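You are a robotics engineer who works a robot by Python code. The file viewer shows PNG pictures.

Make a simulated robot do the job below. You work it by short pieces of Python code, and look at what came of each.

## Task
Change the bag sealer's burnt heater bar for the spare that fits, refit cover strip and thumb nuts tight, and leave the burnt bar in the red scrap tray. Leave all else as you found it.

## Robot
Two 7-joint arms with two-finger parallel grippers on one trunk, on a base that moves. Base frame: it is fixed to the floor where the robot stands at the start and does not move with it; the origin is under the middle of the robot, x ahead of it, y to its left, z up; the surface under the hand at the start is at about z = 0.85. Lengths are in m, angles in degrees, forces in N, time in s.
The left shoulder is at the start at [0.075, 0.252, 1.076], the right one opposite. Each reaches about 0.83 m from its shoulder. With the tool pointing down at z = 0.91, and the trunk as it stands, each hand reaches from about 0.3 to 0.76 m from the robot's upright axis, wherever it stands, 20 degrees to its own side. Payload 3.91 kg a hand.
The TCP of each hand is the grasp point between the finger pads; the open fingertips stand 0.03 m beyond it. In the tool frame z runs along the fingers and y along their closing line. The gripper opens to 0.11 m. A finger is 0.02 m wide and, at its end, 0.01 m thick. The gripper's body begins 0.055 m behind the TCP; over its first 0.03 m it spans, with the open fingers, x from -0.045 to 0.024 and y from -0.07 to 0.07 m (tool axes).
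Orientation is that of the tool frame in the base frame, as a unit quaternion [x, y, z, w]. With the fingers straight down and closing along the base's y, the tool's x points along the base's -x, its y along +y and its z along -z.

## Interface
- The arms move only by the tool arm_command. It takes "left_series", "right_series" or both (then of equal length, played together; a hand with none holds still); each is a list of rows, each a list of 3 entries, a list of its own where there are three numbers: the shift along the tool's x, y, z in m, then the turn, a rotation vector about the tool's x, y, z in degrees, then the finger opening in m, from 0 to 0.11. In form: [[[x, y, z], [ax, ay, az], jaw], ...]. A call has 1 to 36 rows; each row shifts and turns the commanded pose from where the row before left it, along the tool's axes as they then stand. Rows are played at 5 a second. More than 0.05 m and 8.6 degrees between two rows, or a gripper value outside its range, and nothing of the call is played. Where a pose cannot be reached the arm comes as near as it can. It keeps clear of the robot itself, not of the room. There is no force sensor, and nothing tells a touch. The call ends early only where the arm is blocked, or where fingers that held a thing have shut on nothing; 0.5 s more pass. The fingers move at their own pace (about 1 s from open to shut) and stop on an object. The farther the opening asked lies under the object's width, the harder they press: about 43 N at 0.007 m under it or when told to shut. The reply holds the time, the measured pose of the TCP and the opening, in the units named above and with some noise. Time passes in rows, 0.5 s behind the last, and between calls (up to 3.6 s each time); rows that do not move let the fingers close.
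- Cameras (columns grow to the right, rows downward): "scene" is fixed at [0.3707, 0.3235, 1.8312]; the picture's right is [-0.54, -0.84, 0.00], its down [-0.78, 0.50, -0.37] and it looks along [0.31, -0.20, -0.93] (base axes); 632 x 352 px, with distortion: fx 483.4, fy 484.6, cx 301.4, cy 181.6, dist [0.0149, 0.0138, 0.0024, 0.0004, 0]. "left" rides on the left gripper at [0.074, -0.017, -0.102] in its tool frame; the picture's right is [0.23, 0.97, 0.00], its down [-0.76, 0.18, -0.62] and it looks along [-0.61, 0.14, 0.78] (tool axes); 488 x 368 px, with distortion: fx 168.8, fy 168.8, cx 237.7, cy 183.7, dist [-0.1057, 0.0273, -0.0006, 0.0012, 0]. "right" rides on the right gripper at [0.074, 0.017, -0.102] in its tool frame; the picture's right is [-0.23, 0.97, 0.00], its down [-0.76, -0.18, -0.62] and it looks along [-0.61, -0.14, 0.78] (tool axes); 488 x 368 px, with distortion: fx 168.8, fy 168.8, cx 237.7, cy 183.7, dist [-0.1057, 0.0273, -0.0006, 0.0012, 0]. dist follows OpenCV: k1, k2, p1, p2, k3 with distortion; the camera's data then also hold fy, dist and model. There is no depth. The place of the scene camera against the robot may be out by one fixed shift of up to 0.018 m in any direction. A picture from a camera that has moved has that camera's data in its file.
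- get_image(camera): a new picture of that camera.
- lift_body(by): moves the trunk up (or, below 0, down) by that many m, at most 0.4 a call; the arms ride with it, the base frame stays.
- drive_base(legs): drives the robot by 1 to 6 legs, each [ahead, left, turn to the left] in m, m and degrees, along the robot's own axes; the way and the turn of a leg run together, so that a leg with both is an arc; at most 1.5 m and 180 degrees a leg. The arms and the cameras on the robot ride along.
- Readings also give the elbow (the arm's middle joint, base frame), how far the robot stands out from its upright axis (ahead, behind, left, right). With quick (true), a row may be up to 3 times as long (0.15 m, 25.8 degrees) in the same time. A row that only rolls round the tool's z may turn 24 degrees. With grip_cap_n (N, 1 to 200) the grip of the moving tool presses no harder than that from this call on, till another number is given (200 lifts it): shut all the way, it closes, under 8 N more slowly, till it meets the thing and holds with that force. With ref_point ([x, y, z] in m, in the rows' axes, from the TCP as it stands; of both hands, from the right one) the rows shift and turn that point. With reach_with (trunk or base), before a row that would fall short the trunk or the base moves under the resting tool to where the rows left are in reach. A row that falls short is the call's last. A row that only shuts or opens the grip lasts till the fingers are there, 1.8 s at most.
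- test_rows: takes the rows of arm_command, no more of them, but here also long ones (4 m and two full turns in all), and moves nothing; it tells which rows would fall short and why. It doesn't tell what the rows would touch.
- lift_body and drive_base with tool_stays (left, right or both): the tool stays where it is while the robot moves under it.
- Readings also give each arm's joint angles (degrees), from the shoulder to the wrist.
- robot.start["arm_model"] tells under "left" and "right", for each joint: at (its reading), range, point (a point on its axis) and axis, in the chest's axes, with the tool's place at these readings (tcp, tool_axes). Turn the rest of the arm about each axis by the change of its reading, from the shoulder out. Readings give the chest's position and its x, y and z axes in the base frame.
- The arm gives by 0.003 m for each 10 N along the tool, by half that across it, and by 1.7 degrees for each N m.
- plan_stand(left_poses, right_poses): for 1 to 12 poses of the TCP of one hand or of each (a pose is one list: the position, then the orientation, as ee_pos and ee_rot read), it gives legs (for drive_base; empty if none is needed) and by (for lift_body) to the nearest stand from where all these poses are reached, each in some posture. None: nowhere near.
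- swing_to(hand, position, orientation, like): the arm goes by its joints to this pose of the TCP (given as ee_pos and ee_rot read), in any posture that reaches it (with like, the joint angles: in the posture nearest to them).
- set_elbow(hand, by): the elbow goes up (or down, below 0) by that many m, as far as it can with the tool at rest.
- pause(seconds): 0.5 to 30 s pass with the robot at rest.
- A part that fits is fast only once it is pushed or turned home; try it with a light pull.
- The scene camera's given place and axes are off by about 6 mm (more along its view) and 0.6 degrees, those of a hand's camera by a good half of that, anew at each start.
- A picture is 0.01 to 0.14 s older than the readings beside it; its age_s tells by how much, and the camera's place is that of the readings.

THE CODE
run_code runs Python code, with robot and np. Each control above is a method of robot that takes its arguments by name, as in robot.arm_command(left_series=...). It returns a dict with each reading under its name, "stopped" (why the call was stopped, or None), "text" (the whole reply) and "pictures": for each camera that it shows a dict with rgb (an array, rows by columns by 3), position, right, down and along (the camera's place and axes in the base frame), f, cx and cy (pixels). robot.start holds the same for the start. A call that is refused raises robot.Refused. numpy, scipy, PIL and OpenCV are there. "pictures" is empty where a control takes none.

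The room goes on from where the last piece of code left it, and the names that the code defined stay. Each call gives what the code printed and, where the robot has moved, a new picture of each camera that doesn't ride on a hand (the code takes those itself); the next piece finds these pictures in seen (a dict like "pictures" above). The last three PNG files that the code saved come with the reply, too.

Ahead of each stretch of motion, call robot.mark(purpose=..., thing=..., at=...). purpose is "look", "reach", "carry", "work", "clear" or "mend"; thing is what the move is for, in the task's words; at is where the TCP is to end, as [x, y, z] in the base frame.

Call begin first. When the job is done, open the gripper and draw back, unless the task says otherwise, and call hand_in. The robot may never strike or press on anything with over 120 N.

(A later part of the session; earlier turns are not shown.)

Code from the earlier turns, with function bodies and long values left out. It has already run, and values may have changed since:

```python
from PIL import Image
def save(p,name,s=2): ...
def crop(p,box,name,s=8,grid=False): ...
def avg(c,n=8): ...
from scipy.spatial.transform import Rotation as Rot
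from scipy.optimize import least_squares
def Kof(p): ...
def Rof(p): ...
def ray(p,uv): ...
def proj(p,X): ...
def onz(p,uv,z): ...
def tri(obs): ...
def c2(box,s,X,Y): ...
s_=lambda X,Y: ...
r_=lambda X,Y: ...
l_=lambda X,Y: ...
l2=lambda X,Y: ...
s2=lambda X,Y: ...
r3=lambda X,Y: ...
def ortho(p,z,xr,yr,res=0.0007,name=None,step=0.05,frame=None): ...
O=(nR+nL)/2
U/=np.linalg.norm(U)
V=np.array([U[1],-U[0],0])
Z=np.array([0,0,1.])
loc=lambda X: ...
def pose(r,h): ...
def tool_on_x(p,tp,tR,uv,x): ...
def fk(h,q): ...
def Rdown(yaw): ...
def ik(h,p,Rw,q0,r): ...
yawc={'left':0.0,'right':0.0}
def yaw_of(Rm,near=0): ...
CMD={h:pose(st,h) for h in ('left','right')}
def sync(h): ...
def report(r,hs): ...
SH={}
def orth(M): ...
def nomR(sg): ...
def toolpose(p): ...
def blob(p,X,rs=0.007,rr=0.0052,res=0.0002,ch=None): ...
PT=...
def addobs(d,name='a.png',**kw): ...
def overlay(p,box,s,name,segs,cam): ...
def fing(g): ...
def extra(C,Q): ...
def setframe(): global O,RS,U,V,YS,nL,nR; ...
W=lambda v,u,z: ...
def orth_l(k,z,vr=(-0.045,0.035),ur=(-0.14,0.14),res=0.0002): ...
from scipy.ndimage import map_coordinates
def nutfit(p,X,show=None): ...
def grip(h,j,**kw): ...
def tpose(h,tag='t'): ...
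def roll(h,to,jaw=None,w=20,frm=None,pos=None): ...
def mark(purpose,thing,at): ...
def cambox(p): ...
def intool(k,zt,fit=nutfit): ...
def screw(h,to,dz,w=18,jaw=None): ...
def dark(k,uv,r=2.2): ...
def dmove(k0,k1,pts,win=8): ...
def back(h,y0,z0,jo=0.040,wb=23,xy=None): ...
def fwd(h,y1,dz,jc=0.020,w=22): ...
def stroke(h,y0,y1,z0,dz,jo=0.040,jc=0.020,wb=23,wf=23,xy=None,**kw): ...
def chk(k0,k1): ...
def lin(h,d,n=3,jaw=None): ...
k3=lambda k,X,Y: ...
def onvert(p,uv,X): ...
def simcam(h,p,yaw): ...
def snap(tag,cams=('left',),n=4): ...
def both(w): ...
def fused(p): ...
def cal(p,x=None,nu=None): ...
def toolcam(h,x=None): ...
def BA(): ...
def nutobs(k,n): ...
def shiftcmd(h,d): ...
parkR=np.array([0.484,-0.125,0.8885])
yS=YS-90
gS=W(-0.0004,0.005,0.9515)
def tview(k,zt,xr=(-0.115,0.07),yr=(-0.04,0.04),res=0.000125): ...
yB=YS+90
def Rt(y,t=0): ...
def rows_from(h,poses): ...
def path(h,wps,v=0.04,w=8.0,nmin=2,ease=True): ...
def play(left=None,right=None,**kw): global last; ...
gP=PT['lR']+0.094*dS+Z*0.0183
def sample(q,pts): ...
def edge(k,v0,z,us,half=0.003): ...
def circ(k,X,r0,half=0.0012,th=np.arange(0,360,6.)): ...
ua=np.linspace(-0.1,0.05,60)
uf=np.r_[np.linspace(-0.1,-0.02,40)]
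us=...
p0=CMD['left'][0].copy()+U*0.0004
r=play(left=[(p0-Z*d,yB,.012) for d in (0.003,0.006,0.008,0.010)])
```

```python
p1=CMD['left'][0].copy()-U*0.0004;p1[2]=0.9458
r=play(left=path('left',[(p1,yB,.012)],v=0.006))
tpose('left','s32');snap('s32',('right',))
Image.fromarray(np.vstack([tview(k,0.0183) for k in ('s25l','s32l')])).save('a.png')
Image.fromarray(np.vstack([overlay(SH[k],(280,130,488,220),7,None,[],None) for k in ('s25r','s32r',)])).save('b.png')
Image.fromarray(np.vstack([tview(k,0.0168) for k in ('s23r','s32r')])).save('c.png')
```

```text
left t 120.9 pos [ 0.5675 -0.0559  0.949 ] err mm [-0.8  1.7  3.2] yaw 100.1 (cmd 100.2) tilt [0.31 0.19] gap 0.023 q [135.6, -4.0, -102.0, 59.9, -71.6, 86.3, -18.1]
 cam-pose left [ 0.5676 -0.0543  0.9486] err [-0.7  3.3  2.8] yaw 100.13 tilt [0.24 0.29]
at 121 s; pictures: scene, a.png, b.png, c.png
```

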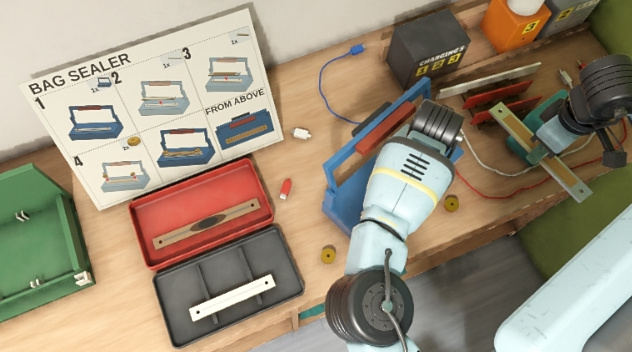

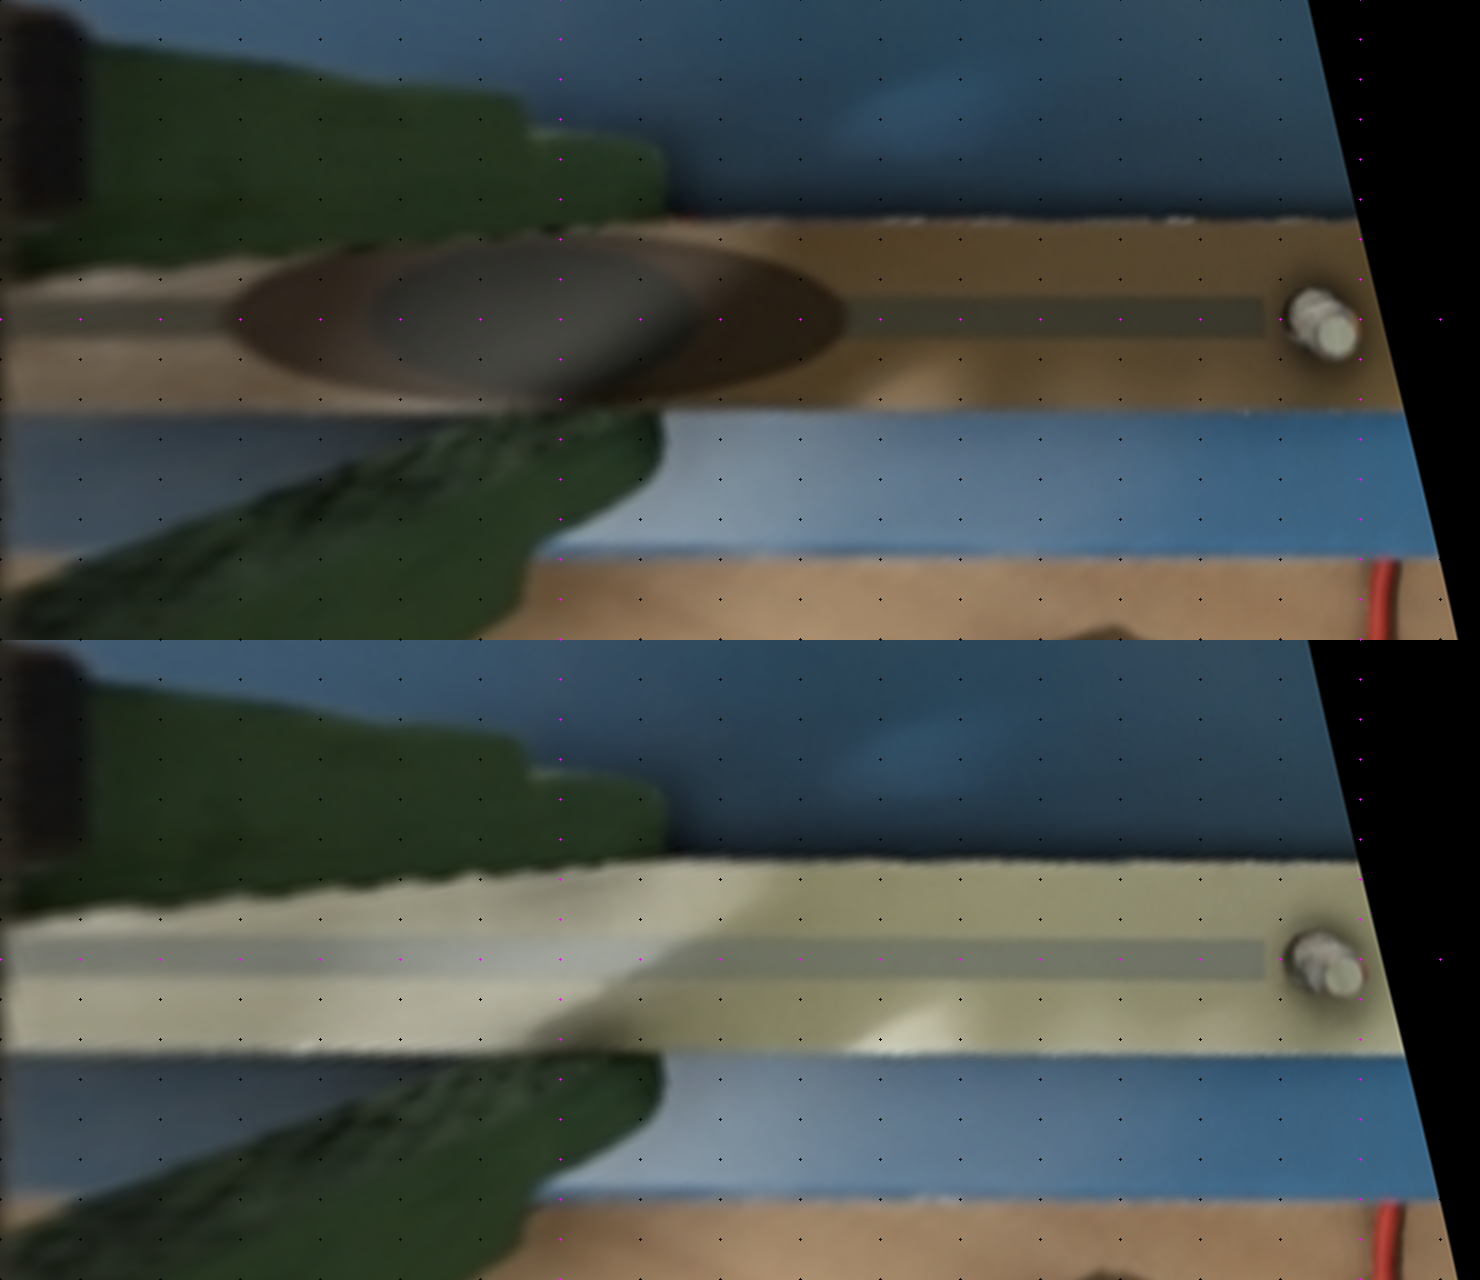

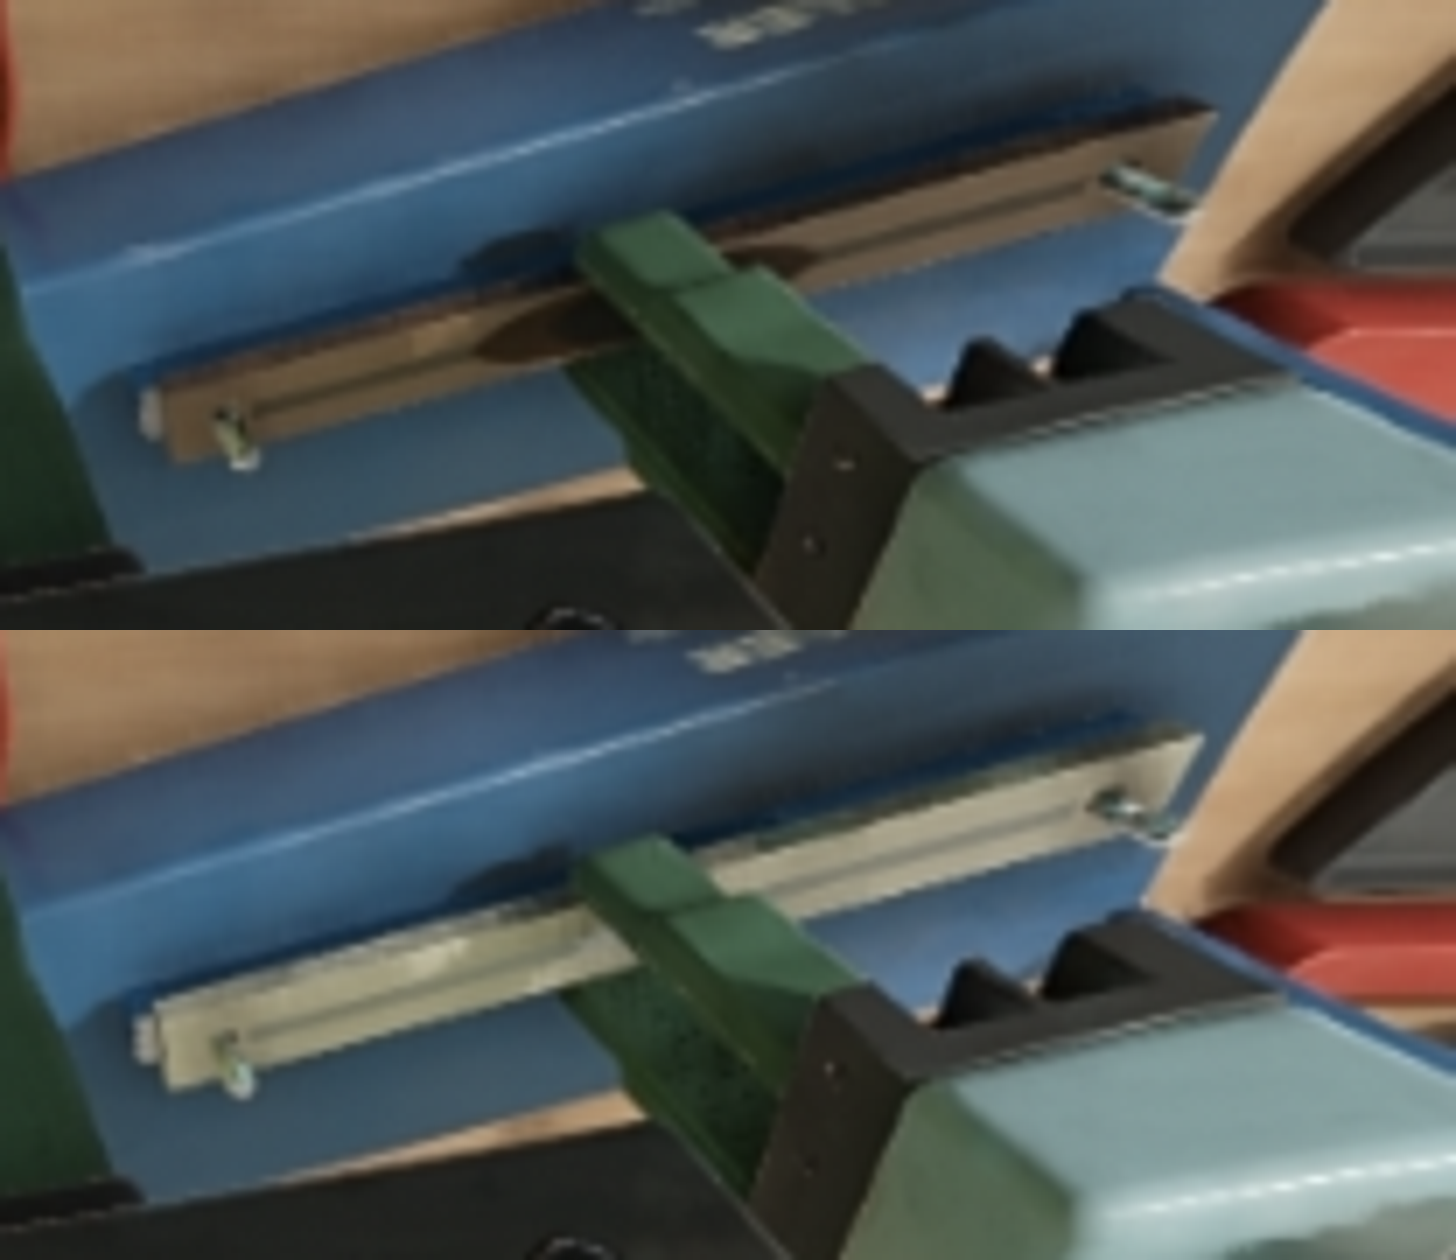

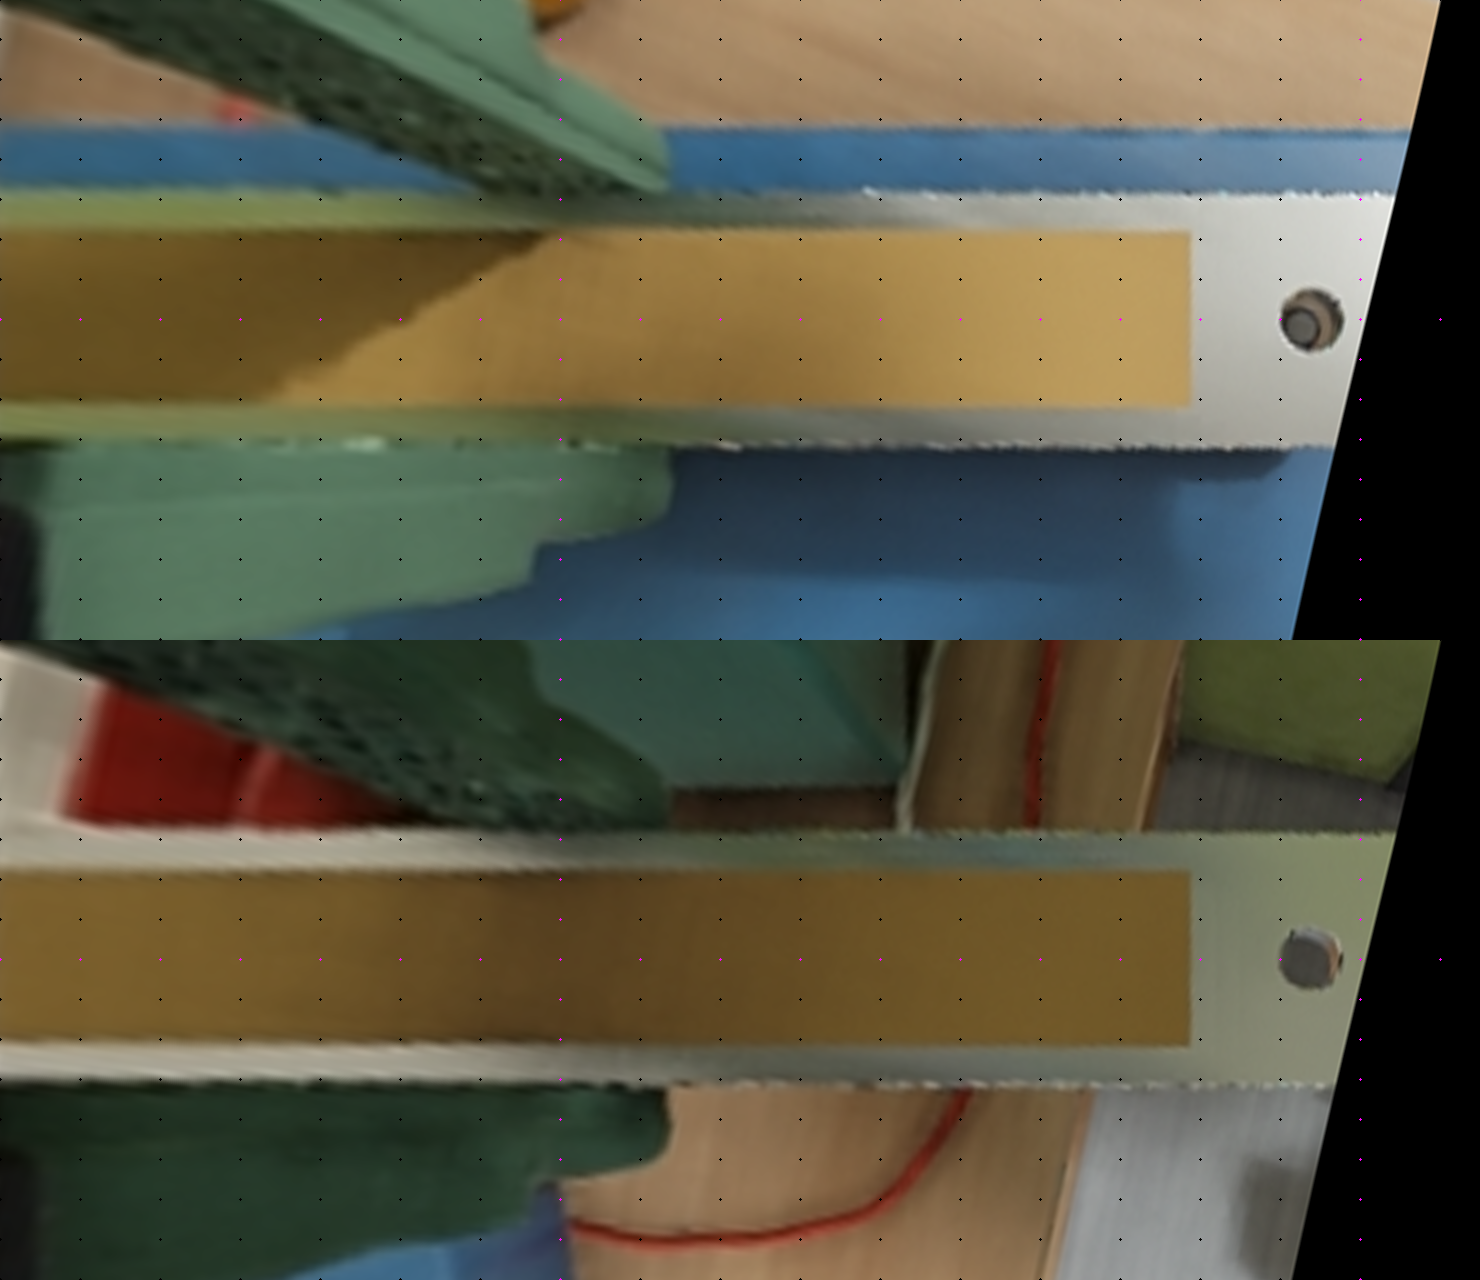

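```python
p0=CMD['left'][0].copy();p0[2]=0.948
mark('clear','long spare heater bar',p0+Z*0.04)
r=play(left=[(p0,yB,0.042)])
hovL=np.array([0.530,0.168,1.0])
pl=path('left',[(p0+Z*0.035,yB,.042),(W(-0.03,0.10,1.015),130,.045),(np.array([0.527,0.15,1.015]),190,.046),(hovL,280,.046)],w=8.4,v=0.035)
hS=W(-0.0004,0.005,0.9705)
pr=path('right',[(np.array([0.49,-0.18,1.035]),-40,.02),(hS+[-0.025,-0.01,0.035],yS+4,.02),(hS,yS,.02)],w=8.0,v=0.03)
pr=[(CMD['right'][0],yawc['right'],.02)]*(len(pl)-len(pr))+pr
print([round(float(np.linalg.norm(a[0]-b[0])),3) for a,b in zip(pl,pr)])
mark('carry','cover strip',gS)
r=play(left=pl,right=pr)
tpose('left','s33');tpose('right','s33');snap('s33',('scene',))
Image.fromarray(np.vstack([tview(k,0.0168) for k in ('s23r','s33r')])).save('a.png')
save(SH['s33l'],'b.png',3)
for k in ('s21r','s22r','s23r','s33r'):
    tp=fused(SH[k])[0];zb=0.9345 if k=='s21r' else tp[2]-0.0168
    ut=np.linspace(-0.05,0.08,50)
    print(k,loc(tp),'back',edge(k,0.06,0.907,-ua),'front',edge(k,-0.04,0.907,np.r_[-uf,np.linspace(-0.085,-0.07,10)]),'tape',(edge(k,0.011,zb,ut,0.002)+edge(k,-0.011,zb,ut,0.002))/2,circ(k,W(0,0.1,zb),0.004),circ(k,W(0,0.1,0.946),0.0021,0.0007))
```

```text
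left t 121.5 pos [ 0.5661 -0.0584  0.9482] err mm [-2.2 -0.8  0.2] yaw 100.1 (cmd 100.2) tilt [ 0.01 -0.16] gap 0.0419 q [135.4, -3.8, -101.9, 60.1, -71.5, 86.0, -18.1]
[0.239, 0.238, 0.254, 0.274, 0.296, 0.315, 0.335, 0.353, 0.371, 0.386, 0.399, 0.403, 0.398, 0.389, 0.377, 0.363, 0.348, 0.33, 0.306, 0.28, 0.255, 0.232, 0.22, 0.219, 0.22]
left t 126.9 pos [0.5292 0.1693 1.0001] err mm [-0.8  1.3  0.1] yaw 280.1 (cmd 280.0) tilt [0.15 0.18] gap 0.0449 q [155.4, 31.0, -118.0, 95.2, -62.0, 79.8, 154.5]
right t 126.9 pos [ 0.5665 -0.0468  0.9702] err mm [ 0.5  0.1 -0.3] yaw -79.6 (cmd -79.8) tilt [ 0.01 -0.16] gap 0.0308 q [137.0, 13.9, -98.9, 76.7, -74.2, 88.8, -39.0]
 cam-pose left [0.53   0.1695 0.9999] err [-0.   1.5 -0.1] yaw 280.17 tilt [0.15 0.04]
 cam-pose right [ 0.5669 -0.047   0.9683] err [ 0.9 -0.1 -2.2] yaw -79.52 tilt [-0.09 -0.13]
s21r [0.0004 0.0041 0.9756] back [58.6924 59.7671] front [-40.1083 -40.0434] tape [-0.935  -0.8585] (array([ -0.96,  99.6 , 934.5 ]), np.float64(4.04)) (array([ -0.94,  99.48, 946.  ]), np.float64(2.23))
s22r [-0.0005  0.0051  0.9512] back [60.0012 59.8004] front [-39.7954 -39.6226] tape [-1.0209 -0.6307] (array([ -0.68,  99.06, 934.36]), np.float64(4.04)) (array([ -0.28,  98.68, 946.  ]), np.float64(2.02))
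s23r [-0.0001  0.0052  0.9689] back [59.693  60.5389] front [-39.6034 -39.4139] tape [-0.5062 -0.2743] (array([ -0.2 ,  99.22, 952.08]), np.float64(3.92)) (array([  0.31,  99.14, 946.  ]), np.float64(2.42))
s33r [0.0001 0.0049 0.9697] back [59.9853 59.2363] front [-39.9458 -39.2524] tape [-0.1553 -0.1844] (array([ -0.12,  98.76, 952.86]), np.float64(3.9)) (array([  0.26,  99.08, 946.  ]), np.float64(2.57))
at 127 s; pictures: scene, a.png, b.png
```

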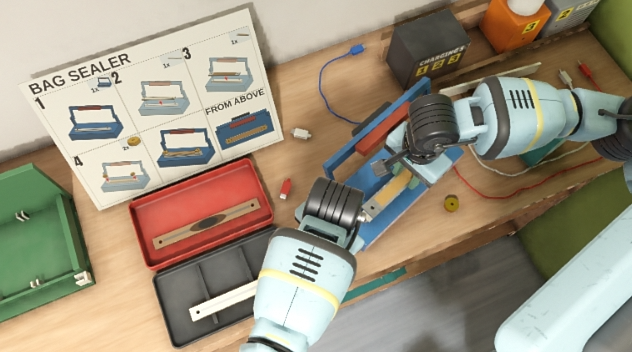

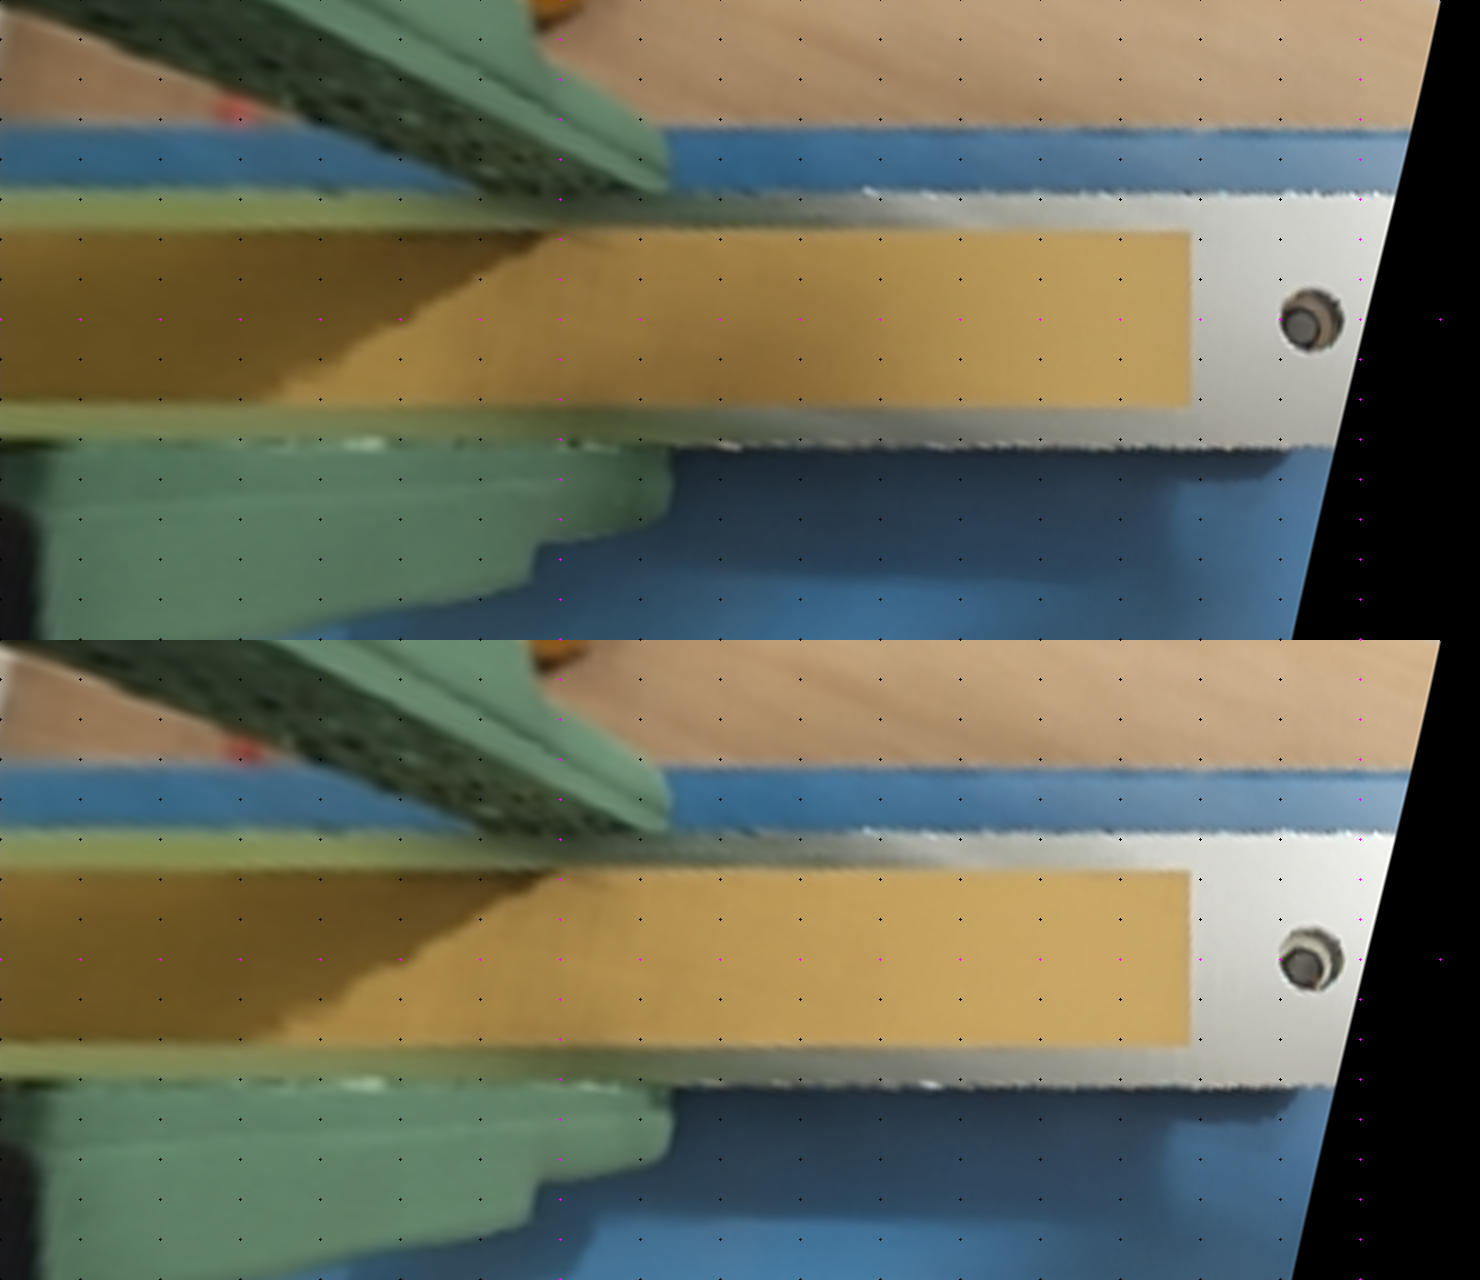

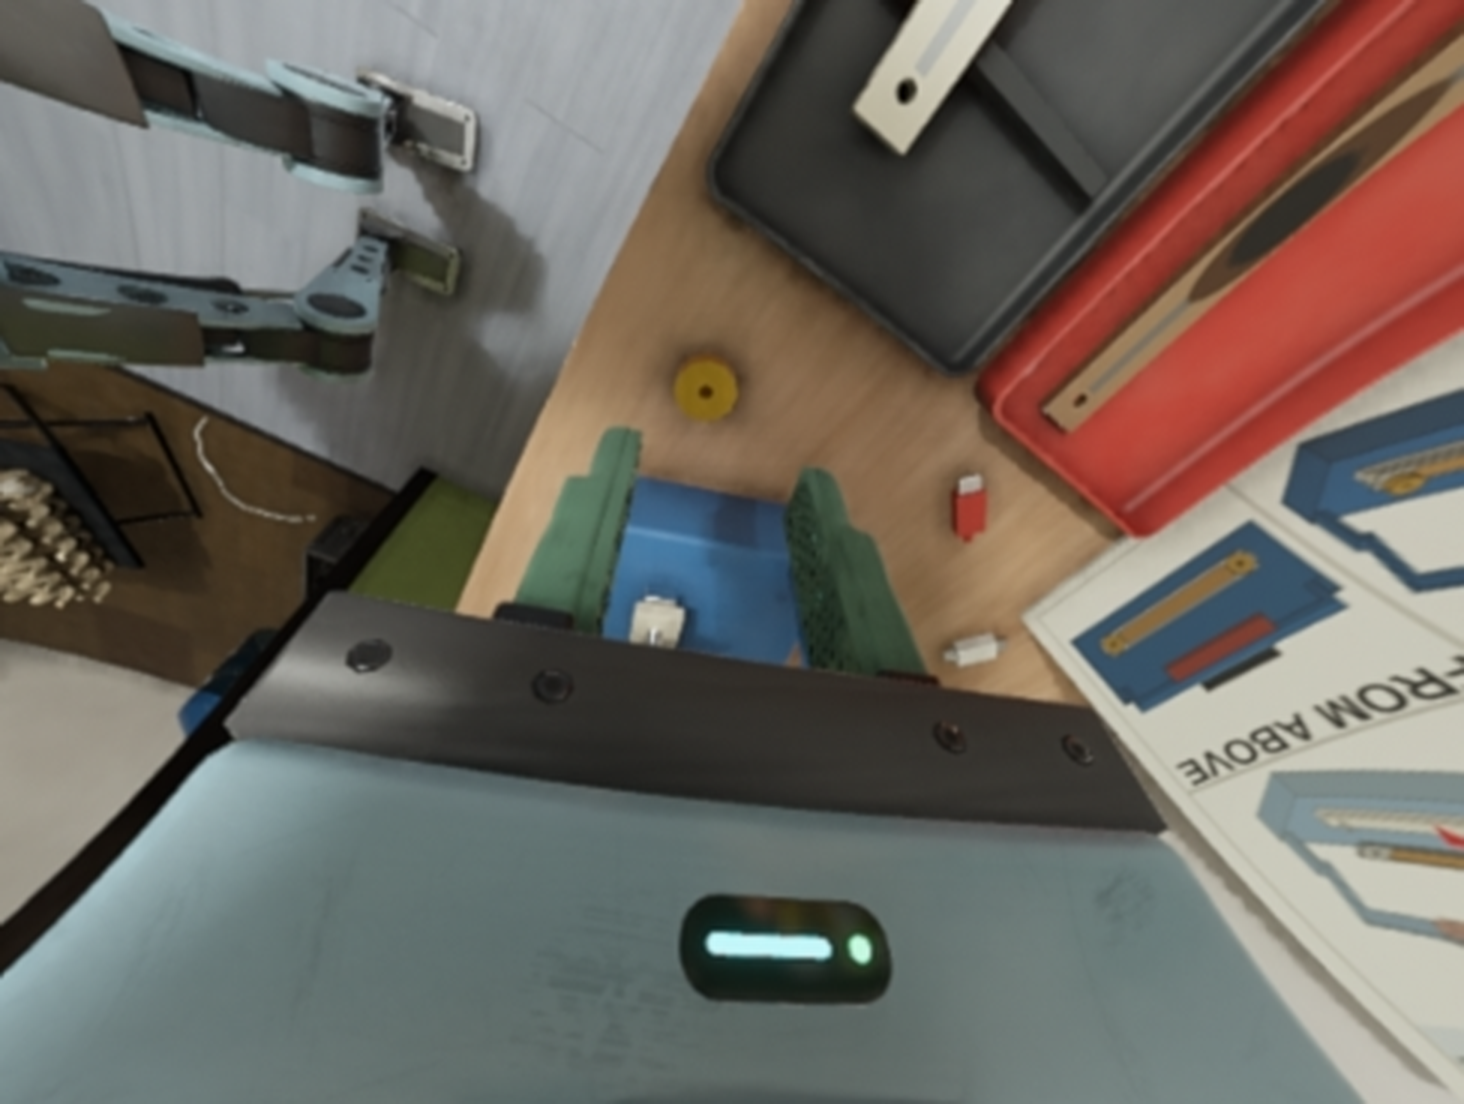

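```python
p1=W(-0.0003,0.0051,0.9505)
r=play(right=path('right',[(np.r_[p1[:2],0.967],yS-0.15,.02),(p1,yS-0.15,.02)],v=0.004))
tpose('right','s34');snap('s34',('scene','left'))
Image.fromarray(np.vstack([tview(k,0.0168) for k in ('s22r','s34r')])).save('a.png')
for k in ('s22r','s34r'):
    tp=fused(SH[k])[0];zb=tp[2]-0.0168
    print(k,loc(tp),'back',edge(k,0.06,0.907,-ua),'front',edge(k,-0.04,0.907,np.r_[-uf,np.linspace(-0.085,-0.07,10)]),'tape',(edge(k,0.011,zb,ut,0.002)+edge(k,-0.011,zb,ut,0.002))/2,circ(k,W(0,0.1,zb),0.004),circ(k,W(0,0.1,0.946),0.0021,0.0007))
print(nutfit(cal(SH['s34l']),PT['pL']))
```

```text
right t 128.6 pos [ 0.5663 -0.0463  0.9517] err mm [0.3 0.4 1.2] yaw -79.6 (cmd -79.9) tilt [ 0.09 -0.07] gap 0.0308 q [136.4, 13.9, -101.0, 77.6, -74.3, 86.2, -38.7]
 cam-pose right [ 0.5676 -0.0467  0.9504] err [ 1.5  0.1 -0.1] yaw -79.49 tilt [ 0.04 -0.12]
s22r [-0.0005  0.0051  0.9512] back [60.0012 59.8004] front [-39.7954 -39.6226] tape [-1.0209 -0.6307] (array([ -0.68,  99.06, 934.36]), np.float64(4.04)) (array([ -0.28,  98.68, 946.  ]), np.float64(2.02))
s34r [0.0003 0.0052 0.9509] back [59.8352 59.7585] front [-39.4166 -38.7159] tape [0.0427 0.1272] (array([  0.06,  99.11, 934.05]), np.float64(4.05)) (array([  0.52,  98.96, 946.  ]), np.float64(2.03))
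(array([0.5313, 0.1541]), np.float64(0.014694037081013819), np.float64(0.6413638818579201), np.float64(0.08272870559498281))
at 129 s; pictures: scene, a.png
```

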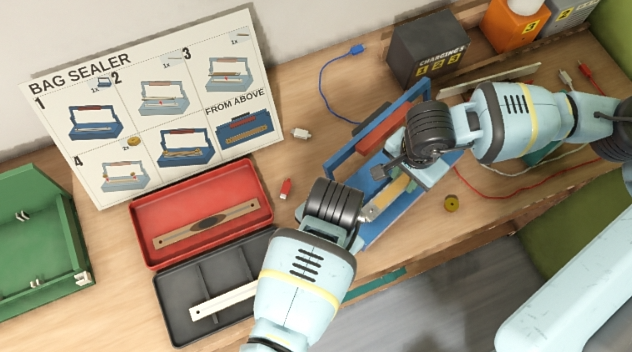

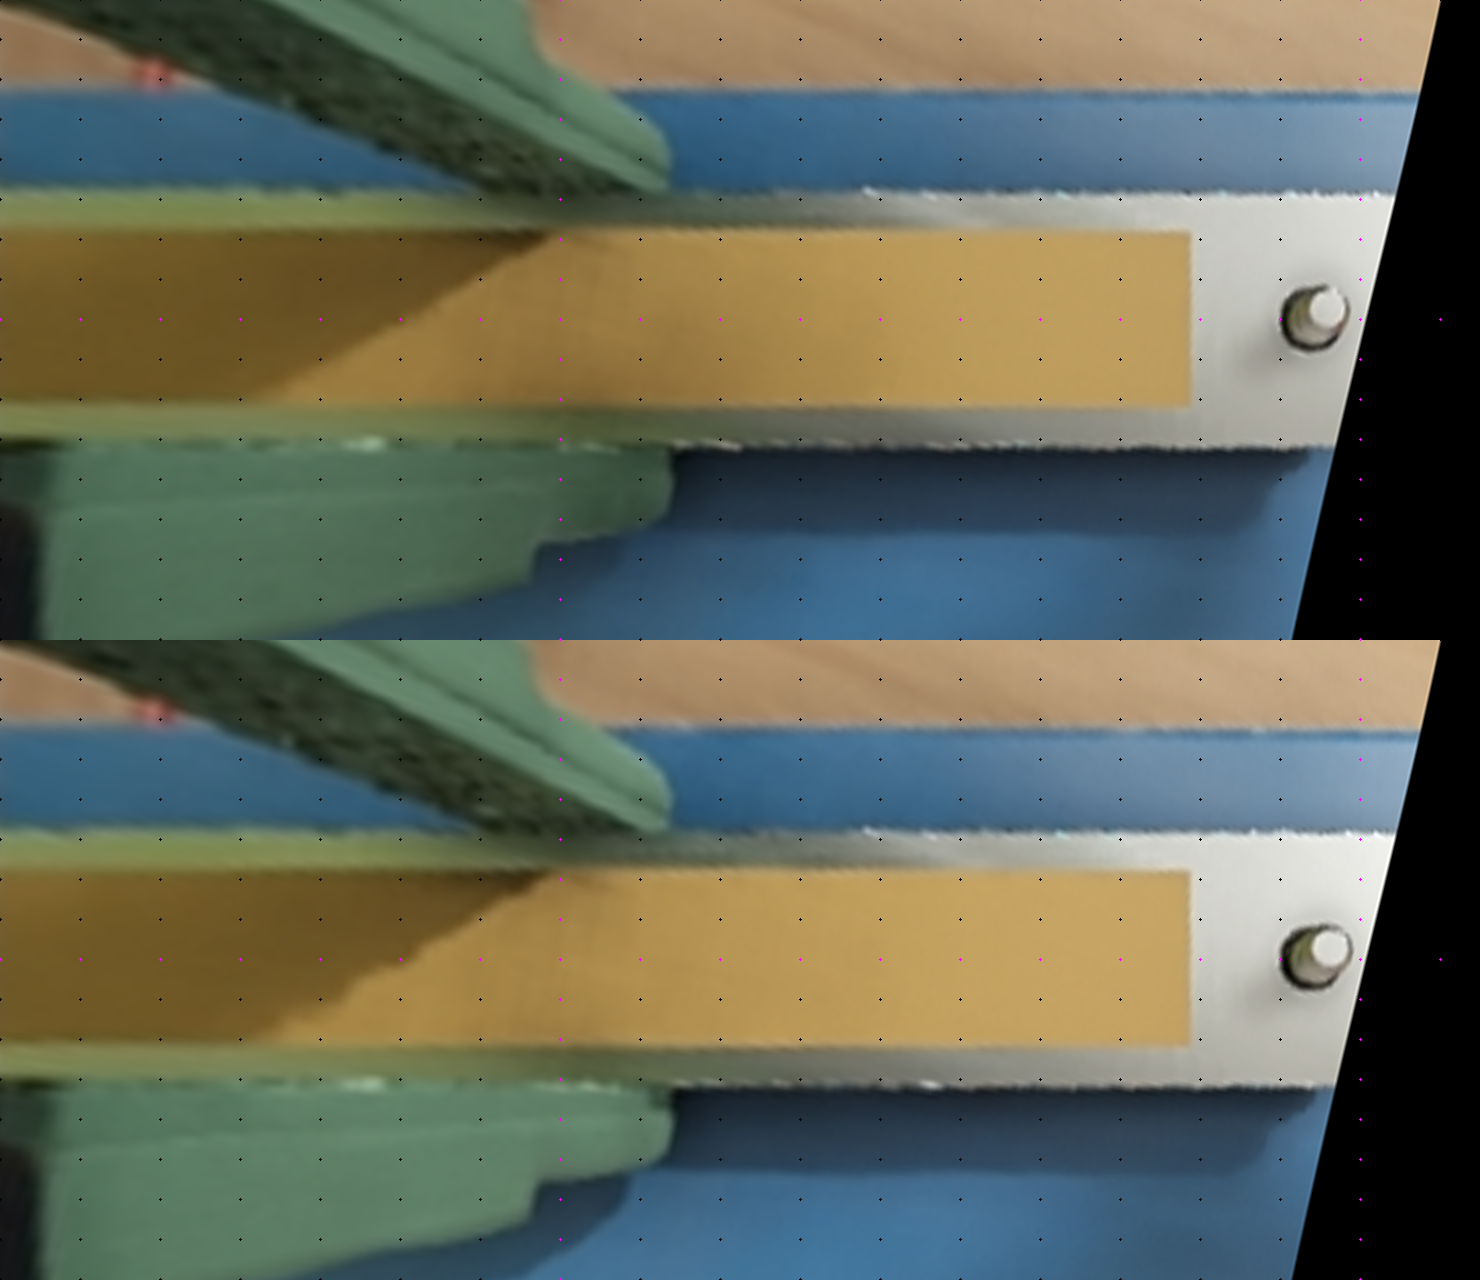

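```python
p0=CMD['right'][0].copy()+Z*0.001
mark('clear','cover strip',p0+Z*0.03)
r=play(right=[(p0,yawc['right'],0.046)])
pkR=np.array([0.4846,-0.1256,0.886]);pkL=np.array([0.5322,0.1535,0.886])
mark('reach','thumb nuts',pkR)
pr=path('right',[(p0+Z*0.024,yS,.046),(W(-0.025,0.0,0.99),-68,.046),(np.array([0.505,-0.10,0.98]),-12,.046),(pkR+Z*0.045,27,.046),(pkR+Z*0.02,32.5,.046)],w=8.4,v=0.03)
pl=path('left',[(pkL+Z*0.02,280,.046)],v=0.008)
r=play(left=pl,right=pr)
tpose('left','s35');tpose('right','s35');snap('s35',('scene',))
for k in ('s35l','s35r'): print(k,nutfit(intool(k,0),[0,0,-0.0355]),nutfit(cal(SH[k]),np.r_[(pkL if k[-1]=='l' else pkR)[:2],0.8706]))
Image.fromarray(np.hstack([overlay(SH[k],(180,100,300,210),6,None,[],None) for k in ('s35l','s35r')])).save('a.png')
Image.fromarray(np.hstack([overlay(SH[k],(340,120,470,240),6,None,[],None) for k in ('s20s','s35s')])).save('b.png')
```

```text
right t 129.2 pos [ 0.5658 -0.0473  0.95  ] err mm [-0.2 -0.6 -1.5] yaw -79.7 (cmd -79.9) tilt [ 0.01 -0.16] gap 0.0457 q [136.3, 13.9, -101.1, 77.7, -74.4, 86.1, -38.4]
left t 133.1 pos [0.5321 0.1544 0.9067] err mm [-0.1  0.9  0.7] yaw 280.0 (cmd 280.0) tilt [0.16 0.01] gap 0.0449 q [147.3, 28.3, -122.4, 97.4, -68.7, 69.3, 158.6]
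right t 133.1 pos [ 0.4843 -0.1262  0.9063] err mm [-0.3 -0.6  0.3] yaw 32.4 (cmd 32.5) tilt [ 0.14 -0.08] gap 0.0457 q [128.6, 33.6, -95.4, 107.2, -84.9, 86.9, -139.3]
 cam-pose left [0.5334 0.1553 0.9061] err [1.2 1.8 0.1] yaw 279.92 tilt [0.26 0.09]
 cam-pose right [ 0.4836 -0.1263  0.9048] err [-1.  -0.7 -1.2] yaw 32.34 tilt [ 0.15 -0.07]
s35l (array([ 0.0003, -0.0005]), np.float64(0.014665638720646385), np.float64(21.2482201347175), np.float64(0.16594957621715292)) (array([0.5323, 0.154 ]), np.float64(0.0146883281501554), np.float64(1.3391573145769673), np.float64(0.1716561985890256))
s35r (array([-0.0007,  0.001 ]), np.float64(0.014753041877632937), np.float64(8.36331171635824), np.float64(0.1519473994808059)) (array([ 0.4829, -0.1257]), np.float64(0.01473024735814013), np.float64(11.155556138413685), np.float64(0.15099459300415782))
at 133 s; pictures: scene, a.png, b.png
```

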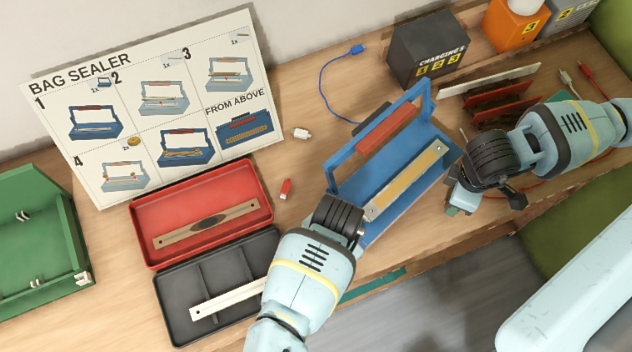

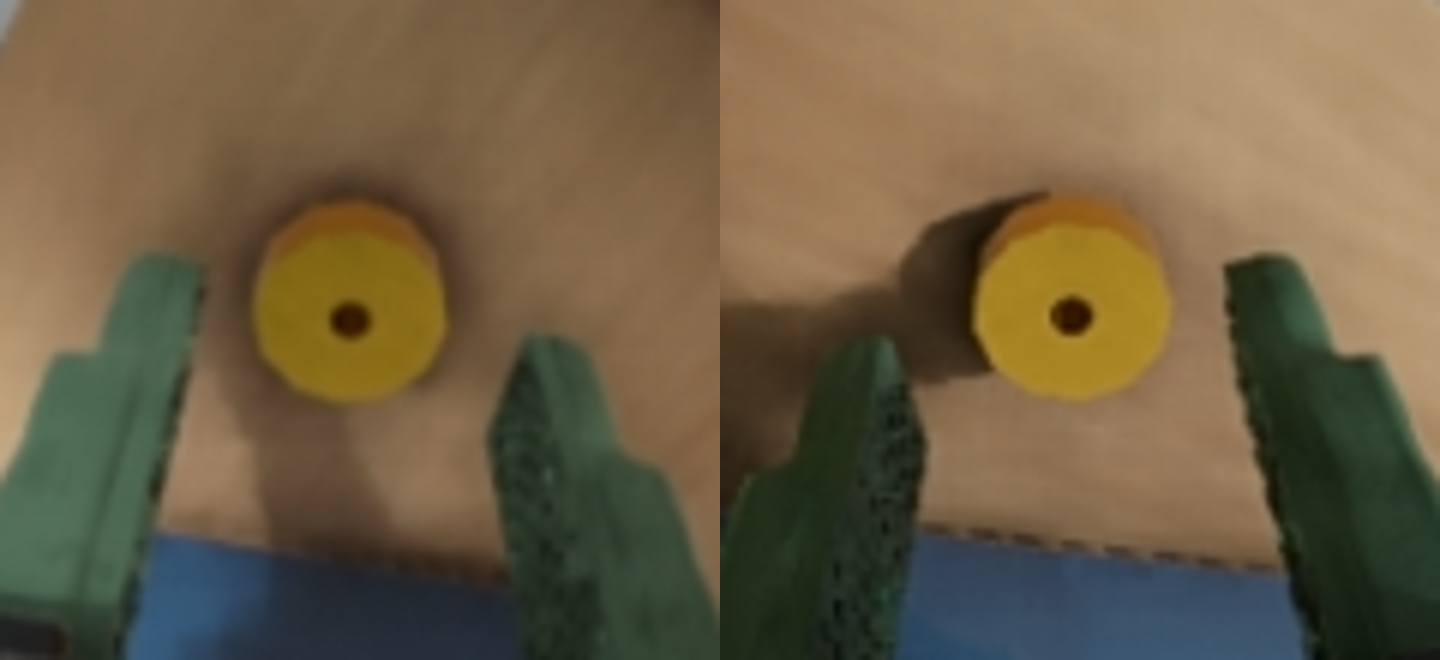

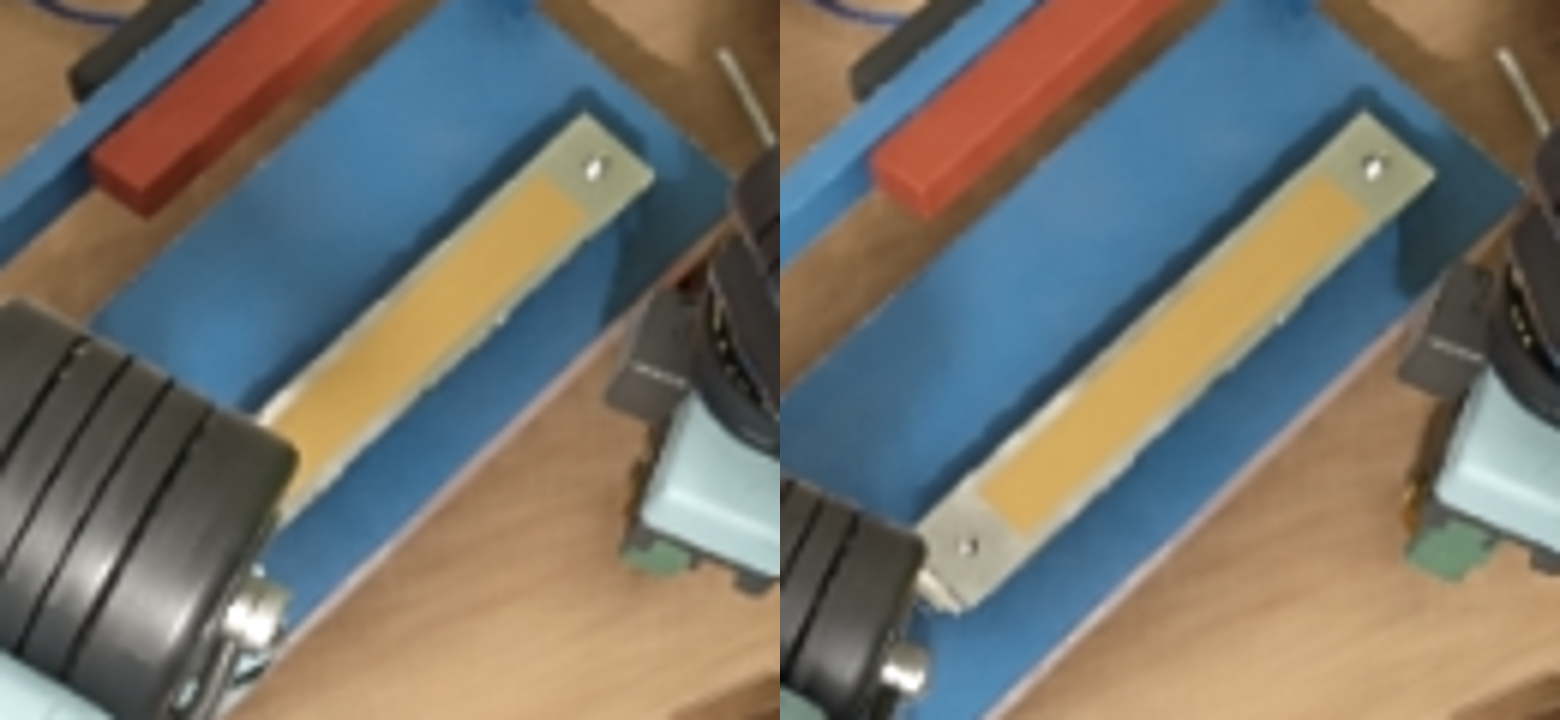

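```python
Rz=lambda a:Rot.from_euler('z',a,degrees=True).as_matrix()
pkL=pkL+Rz(280)@[0.0003,-0.0005,0];pkR=pkR+Rz(32.5)@[-0.0005,0.001,0]
r=play(left=path('left',[(pkL,280,.042)],v=0.015)+[(pkL,280,.02)],right=path('right',[(pkR,32.5,.042)],v=0.015)+[(pkR,32.5,.02)])
tpose('left','s36');tpose('right','s36')
for k in ('s36l','s36r'): print(k,nutfit(intool(k,0),[0,0,-0.0155]))
if all(0.025<r[h+'_finger_gap']<0.03 for h in ('left','right')):
    hL=np.array([0.5493,0.0462,0.9825]);wR=np.array([0.515,-0.172,0.998])
    mark('carry','left thumb nut',np.r_[hL[:2],0.971])
    pl=path('left',[(pkL+Z*0.055,280,.02),(np.array([0.538,0.115,0.992]),280,.02),(hL+[-0.001,0.008,0.01],280,.02),(hL,280,.02)],v=0.03)
    pr=path('right',[(pkR+Z*0.06,32.5,.02),(wR,32.5,.02)],v=0.02)
    r=play(left=pl,right=pr)
    tpose('left','s37');tpose('right','s37')
    for k in ('s37l','s37r'): print(k,nutfit(intool(k,0),[0,0,-0.0155]))
    Image.fromarray(np.hstack([overlay(SH[k],(190,65,340,200),6,None,[],None) for k in ('s12l','s37l')])).save('a.png')
    save(SH['s37r'],'b.png',3)
```

```text
left t 134.6 pos [0.5332 0.1529 0.885 ] err mm [ 1.4 -0.2 -1. ] yaw 280.0 (cmd 280.0) tilt [0.07 0.09] gap 0.0271 q [145.4, 27.9, -123.2, 97.5, -70.5, 67.3, 159.4]
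right t 134.6 pos [ 0.4832 -0.1257  0.8855] err mm [-0.4 -0.7 -0.5] yaw 32.5 (cmd 32.5) tilt [ 0.14 -0.08] gap 0.0271 q [126.6, 33.4, -96.4, 107.3, -87.1, 85.4, -139.0]
 cam-pose left [0.5323 0.1544 0.8863] err [0.5 1.3 0.3] yaw 279.98 tilt [0.13 0.14]
 cam-pose right [ 0.4844 -0.1247  0.8841] err [ 0.7  0.3 -1.9] yaw 32.50 tilt [ 0.14 -0.12]
s36l (array([-0.0003, -0.    ]), np.float64(0.01465153067971073), np.float64(23.496906532199567), np.float64(0.14600630264152328))
s36r (array([-0.0002, -0.0002]), np.float64(0.014729265455026305), np.float64(9.577605765080044), np.float64(0.19141173836910458))
left t 136.8 pos [0.5486 0.0466 0.9814] err mm [-0.7  0.4 -1.1] yaw 280.0 (cmd 280.0) tilt [0.07 0.09] gap 0.0269 q [149.7, 12.1, -114.7, 81.2, -59.5, 78.2, 159.7]
right t 136.8 pos [ 0.5154 -0.1711  0.9989] err mm [0.4 0.9 0.9] yaw 32.6 (cmd 32.5) tilt [ 0.03 -0.11] gap 0.0268 q [136.4, 37.0, -90.6, 99.0, -77.0, 96.4, -149.9]
 cam-pose left [0.5492 0.0468 0.9809] err [-0.1  0.6 -1.6] yaw 280.05 tilt [ 0.09 -0.  ]
 cam-pose right [ 0.5152 -0.17    0.9962] err [ 0.2  2.  -1.8] yaw 32.53 tilt [-0.02 -0.1 ]
s37l (array([-0.0004, -0.0001]), np.float64(0.014648193484040919), np.float64(21.02135615329306), np.float64(0.1379284667471195))
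s37r (array([-0.0001, -0.0001]), np.float64(0.014770454989678218), np.float64(9.41595858281428), np.float64(0.17320670882782851))
at 137 s; pictures: scene, a.png, b.png
```

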